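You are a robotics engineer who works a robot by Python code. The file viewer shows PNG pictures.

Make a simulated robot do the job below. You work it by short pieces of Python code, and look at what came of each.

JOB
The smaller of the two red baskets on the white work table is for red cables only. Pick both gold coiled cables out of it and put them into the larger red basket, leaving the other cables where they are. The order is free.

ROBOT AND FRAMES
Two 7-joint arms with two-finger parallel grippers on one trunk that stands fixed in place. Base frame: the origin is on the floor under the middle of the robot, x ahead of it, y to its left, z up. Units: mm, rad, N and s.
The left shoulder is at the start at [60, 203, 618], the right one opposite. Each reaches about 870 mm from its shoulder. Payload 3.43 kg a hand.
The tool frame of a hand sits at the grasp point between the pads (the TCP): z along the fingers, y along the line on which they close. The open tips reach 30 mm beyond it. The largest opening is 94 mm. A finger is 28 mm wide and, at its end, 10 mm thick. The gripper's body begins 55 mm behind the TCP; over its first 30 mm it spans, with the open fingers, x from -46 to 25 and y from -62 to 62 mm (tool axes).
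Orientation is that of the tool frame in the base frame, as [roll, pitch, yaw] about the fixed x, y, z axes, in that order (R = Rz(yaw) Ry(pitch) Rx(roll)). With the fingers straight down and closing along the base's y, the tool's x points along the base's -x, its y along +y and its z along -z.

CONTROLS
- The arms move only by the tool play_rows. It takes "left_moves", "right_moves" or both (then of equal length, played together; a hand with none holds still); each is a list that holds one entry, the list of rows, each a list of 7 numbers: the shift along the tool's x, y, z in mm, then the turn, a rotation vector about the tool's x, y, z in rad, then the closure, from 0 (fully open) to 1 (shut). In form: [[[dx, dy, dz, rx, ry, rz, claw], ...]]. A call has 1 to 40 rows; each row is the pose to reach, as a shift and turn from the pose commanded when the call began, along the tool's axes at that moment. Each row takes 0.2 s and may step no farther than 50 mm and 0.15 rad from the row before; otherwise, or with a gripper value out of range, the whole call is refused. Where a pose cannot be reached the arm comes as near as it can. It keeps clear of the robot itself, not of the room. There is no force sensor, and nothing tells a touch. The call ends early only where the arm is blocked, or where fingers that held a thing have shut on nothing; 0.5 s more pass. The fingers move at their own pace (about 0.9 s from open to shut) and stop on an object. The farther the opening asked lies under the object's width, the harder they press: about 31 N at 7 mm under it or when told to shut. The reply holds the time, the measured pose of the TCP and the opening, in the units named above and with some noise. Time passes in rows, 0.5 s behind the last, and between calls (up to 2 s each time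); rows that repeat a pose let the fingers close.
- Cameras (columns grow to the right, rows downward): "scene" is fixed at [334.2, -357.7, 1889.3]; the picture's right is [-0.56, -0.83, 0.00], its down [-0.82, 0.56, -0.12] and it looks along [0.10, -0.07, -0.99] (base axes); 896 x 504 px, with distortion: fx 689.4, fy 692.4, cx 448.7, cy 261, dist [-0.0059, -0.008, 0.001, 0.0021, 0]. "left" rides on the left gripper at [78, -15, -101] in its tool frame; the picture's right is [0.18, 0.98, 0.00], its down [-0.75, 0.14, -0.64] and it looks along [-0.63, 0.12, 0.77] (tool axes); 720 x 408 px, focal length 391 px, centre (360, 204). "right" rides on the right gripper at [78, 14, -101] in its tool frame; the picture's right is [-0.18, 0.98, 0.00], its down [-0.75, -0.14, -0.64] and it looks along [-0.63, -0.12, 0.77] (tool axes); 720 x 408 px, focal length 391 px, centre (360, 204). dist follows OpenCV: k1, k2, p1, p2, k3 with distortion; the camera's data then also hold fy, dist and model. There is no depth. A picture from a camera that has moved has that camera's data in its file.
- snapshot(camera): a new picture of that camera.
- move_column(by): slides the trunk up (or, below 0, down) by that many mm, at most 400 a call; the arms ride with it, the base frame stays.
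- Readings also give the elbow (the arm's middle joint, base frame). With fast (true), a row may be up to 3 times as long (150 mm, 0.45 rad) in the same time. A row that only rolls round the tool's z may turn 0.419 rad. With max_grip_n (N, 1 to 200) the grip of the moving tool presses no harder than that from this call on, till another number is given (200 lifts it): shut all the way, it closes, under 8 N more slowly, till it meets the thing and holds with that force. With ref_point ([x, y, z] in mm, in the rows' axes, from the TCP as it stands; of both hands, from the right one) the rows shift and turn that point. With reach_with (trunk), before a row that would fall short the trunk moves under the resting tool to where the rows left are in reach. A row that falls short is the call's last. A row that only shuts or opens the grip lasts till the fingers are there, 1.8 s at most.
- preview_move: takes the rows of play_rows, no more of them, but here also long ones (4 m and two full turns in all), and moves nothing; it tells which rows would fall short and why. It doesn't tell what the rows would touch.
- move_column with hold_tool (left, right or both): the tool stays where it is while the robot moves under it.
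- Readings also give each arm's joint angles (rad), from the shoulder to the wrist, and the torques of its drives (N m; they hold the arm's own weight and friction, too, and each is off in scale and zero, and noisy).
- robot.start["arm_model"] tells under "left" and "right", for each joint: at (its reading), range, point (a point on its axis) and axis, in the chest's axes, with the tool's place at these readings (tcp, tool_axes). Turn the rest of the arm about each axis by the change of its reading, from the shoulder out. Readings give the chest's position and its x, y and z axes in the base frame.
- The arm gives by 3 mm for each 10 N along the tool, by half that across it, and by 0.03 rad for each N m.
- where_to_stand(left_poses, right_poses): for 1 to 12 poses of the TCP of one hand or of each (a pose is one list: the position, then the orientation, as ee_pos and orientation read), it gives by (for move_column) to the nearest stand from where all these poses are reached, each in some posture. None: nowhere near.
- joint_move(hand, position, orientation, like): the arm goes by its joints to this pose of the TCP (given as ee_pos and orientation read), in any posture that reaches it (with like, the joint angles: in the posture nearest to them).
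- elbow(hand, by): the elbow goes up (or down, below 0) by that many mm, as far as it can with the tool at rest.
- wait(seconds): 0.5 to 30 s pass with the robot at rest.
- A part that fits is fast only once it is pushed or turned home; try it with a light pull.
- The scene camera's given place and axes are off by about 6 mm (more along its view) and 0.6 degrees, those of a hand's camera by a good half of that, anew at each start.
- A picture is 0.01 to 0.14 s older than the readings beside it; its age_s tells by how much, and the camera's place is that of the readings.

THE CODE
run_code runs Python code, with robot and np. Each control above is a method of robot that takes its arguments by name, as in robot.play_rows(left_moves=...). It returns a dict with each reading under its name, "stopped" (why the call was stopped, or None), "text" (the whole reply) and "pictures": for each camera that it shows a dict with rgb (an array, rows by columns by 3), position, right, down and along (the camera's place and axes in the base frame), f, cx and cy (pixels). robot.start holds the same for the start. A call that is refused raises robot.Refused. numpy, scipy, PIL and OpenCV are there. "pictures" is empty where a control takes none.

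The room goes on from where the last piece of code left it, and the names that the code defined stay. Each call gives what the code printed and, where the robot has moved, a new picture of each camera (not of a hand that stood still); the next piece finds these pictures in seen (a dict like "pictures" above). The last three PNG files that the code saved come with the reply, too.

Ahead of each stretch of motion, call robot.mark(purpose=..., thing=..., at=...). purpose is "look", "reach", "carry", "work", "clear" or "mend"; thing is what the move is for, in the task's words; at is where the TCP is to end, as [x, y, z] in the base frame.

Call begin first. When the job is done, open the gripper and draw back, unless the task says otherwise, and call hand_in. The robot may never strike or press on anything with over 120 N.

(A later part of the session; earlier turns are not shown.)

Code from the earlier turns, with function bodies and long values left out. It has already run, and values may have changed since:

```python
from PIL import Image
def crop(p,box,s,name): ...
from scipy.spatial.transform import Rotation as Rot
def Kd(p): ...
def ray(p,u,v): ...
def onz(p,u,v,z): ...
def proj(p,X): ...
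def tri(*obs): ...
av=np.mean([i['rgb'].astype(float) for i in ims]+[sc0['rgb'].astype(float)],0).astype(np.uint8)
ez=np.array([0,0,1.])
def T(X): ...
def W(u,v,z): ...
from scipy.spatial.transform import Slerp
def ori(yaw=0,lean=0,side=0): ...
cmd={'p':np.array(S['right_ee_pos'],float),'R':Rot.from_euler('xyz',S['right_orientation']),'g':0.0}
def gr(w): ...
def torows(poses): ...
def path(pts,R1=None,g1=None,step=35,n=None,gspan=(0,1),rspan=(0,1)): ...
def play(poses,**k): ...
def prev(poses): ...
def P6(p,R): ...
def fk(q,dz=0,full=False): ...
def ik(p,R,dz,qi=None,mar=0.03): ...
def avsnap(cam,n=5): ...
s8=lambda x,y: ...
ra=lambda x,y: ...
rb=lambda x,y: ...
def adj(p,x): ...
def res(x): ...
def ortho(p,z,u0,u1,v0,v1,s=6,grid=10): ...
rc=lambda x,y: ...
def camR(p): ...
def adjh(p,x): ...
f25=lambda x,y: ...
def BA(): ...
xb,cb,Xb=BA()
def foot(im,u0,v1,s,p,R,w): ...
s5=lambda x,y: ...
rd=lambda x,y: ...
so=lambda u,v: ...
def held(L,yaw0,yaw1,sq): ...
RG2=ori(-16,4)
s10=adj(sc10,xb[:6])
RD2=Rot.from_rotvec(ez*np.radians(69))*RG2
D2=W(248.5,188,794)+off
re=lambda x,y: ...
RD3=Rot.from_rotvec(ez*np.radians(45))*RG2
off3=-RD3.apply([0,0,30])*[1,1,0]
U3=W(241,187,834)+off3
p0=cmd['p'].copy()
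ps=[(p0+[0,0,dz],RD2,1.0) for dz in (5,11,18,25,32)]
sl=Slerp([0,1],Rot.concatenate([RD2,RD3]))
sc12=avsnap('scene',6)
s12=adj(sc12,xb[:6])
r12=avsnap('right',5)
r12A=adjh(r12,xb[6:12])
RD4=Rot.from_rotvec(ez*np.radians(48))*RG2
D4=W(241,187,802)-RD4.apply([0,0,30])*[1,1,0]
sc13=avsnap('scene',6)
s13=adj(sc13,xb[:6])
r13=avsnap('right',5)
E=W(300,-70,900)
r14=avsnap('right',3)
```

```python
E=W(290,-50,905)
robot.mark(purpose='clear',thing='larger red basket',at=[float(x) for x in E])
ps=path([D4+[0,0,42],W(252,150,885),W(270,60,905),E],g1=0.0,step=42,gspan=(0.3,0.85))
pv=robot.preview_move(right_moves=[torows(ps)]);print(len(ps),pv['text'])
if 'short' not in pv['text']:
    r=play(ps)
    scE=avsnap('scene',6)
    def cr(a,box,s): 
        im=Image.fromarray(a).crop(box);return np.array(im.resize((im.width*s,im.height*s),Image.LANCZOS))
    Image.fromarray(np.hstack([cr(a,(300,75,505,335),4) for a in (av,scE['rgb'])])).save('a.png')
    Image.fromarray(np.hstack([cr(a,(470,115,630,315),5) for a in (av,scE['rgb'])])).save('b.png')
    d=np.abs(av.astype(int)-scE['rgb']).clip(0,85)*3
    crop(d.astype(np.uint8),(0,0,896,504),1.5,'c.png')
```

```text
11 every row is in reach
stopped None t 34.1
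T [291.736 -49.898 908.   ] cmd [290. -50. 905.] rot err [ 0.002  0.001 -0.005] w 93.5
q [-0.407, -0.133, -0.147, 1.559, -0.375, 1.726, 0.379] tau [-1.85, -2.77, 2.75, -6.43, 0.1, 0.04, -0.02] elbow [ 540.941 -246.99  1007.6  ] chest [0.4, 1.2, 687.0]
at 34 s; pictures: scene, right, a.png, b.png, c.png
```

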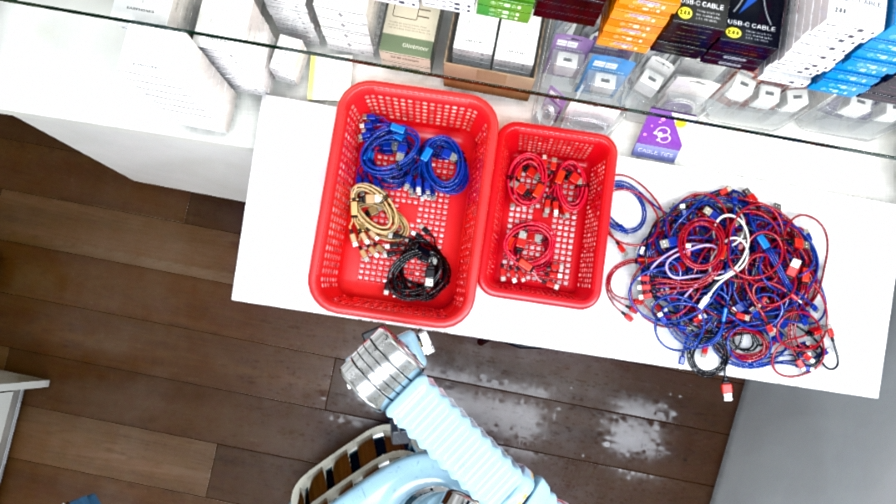

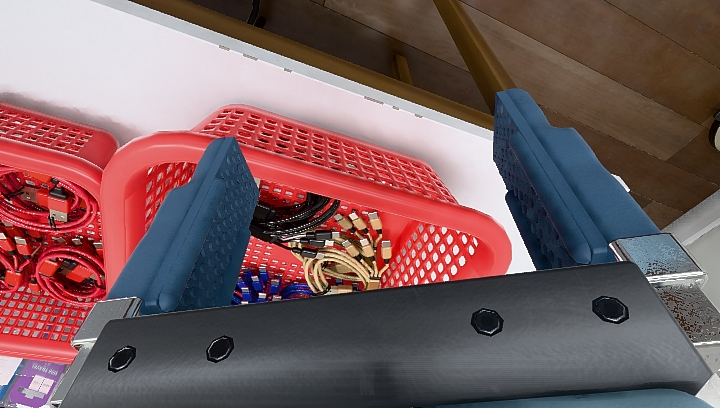

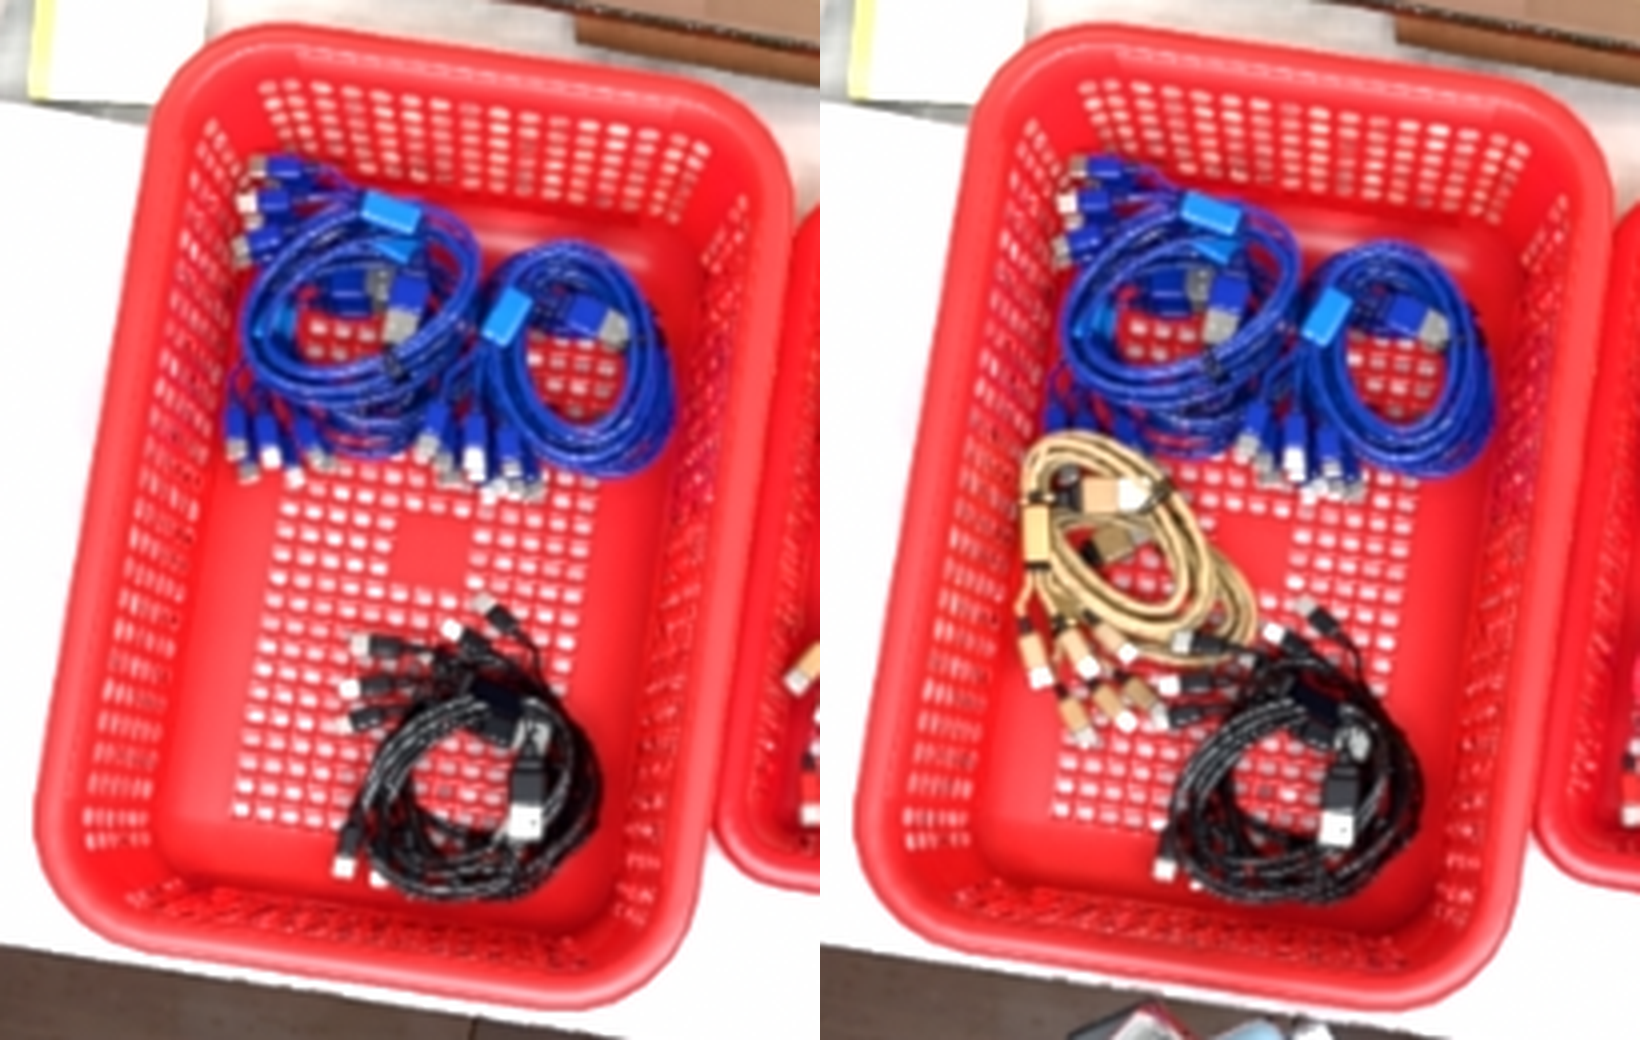

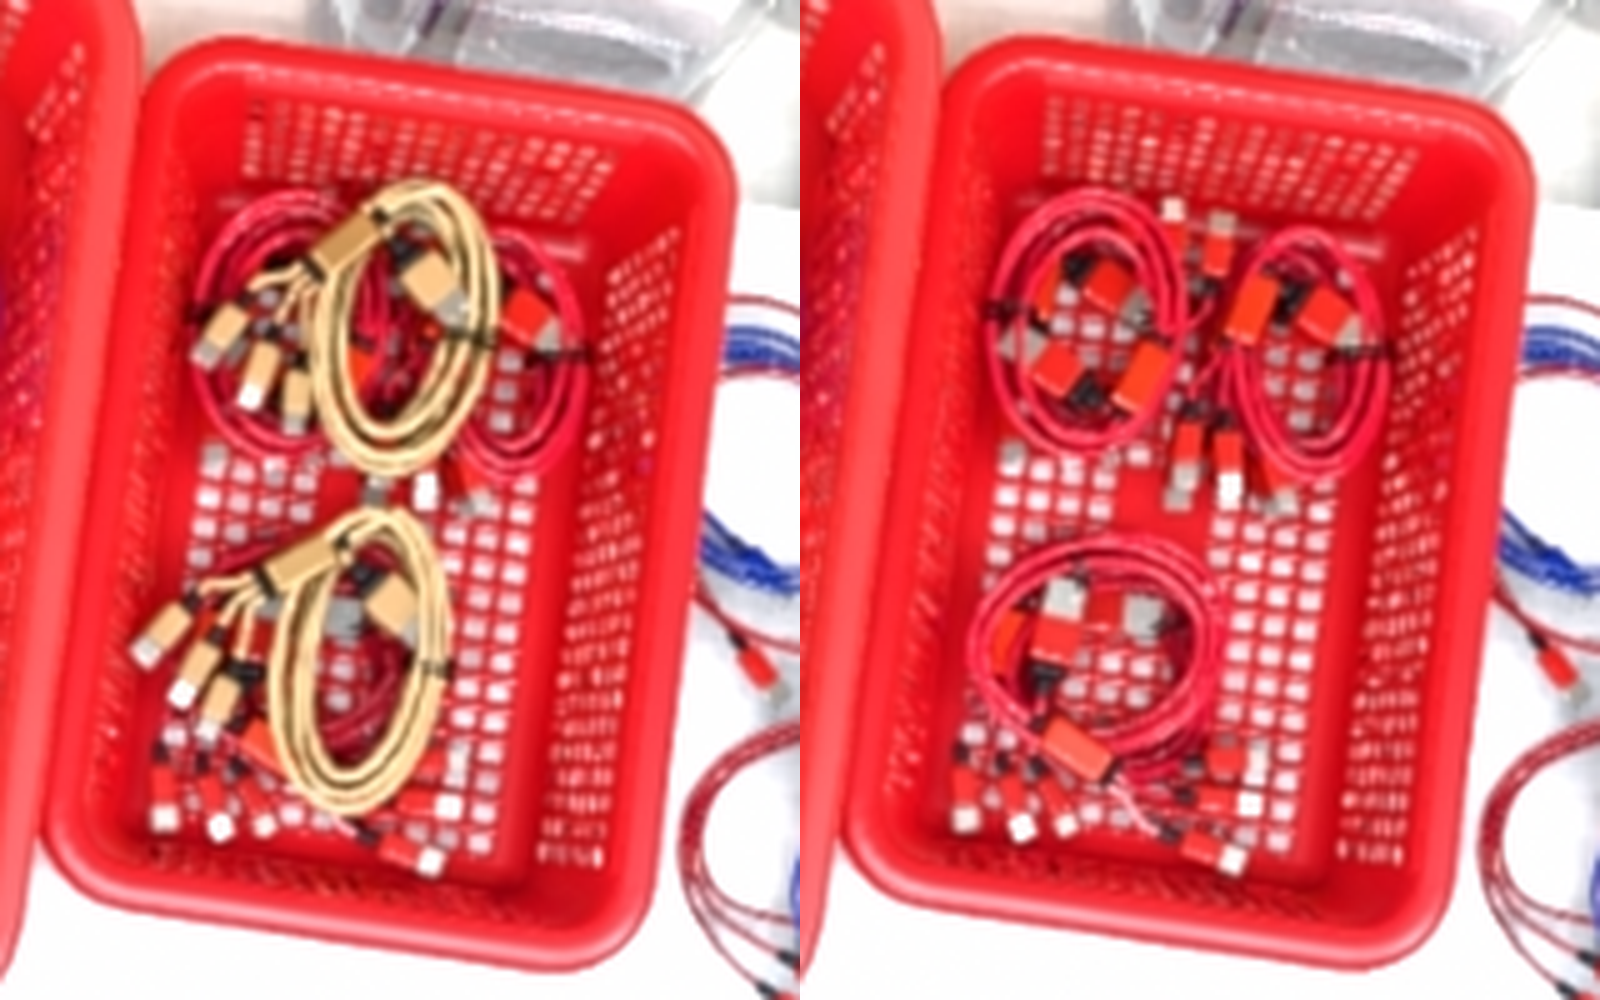

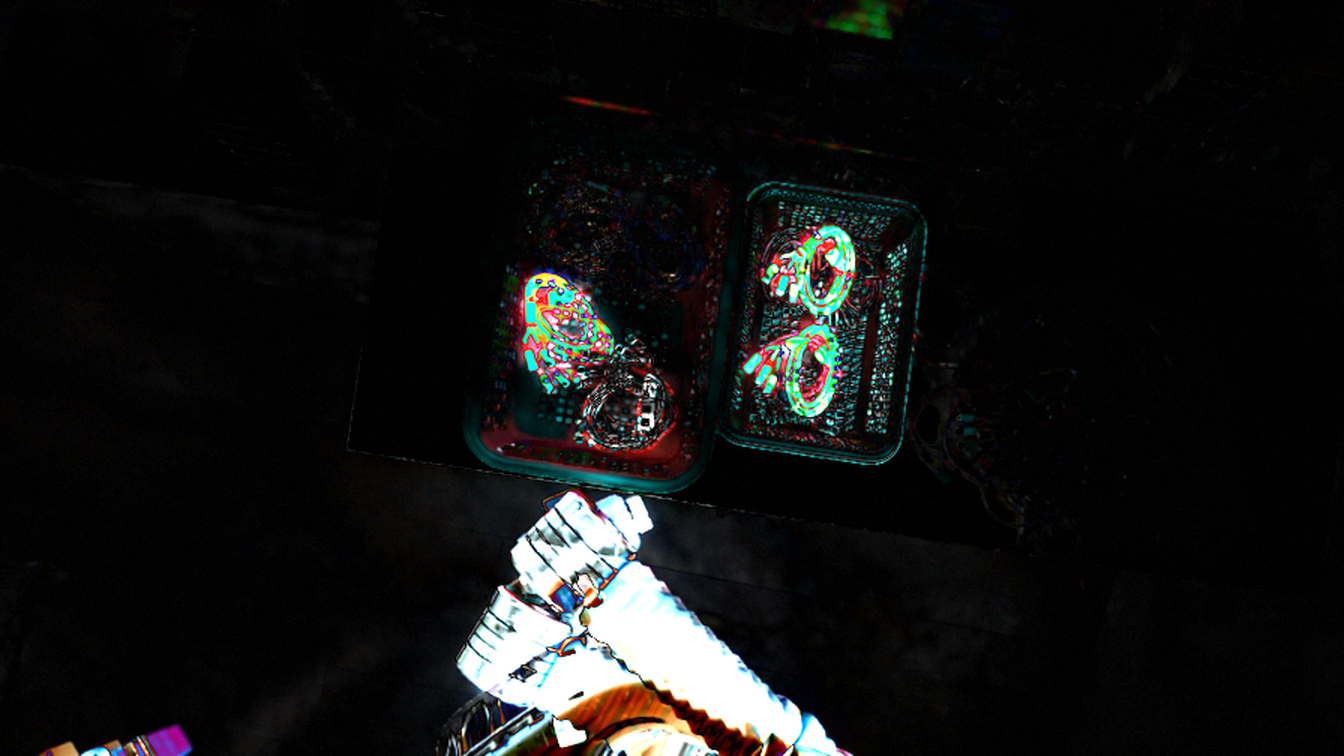

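Request:
hand_in()

```text
Handed in.
```

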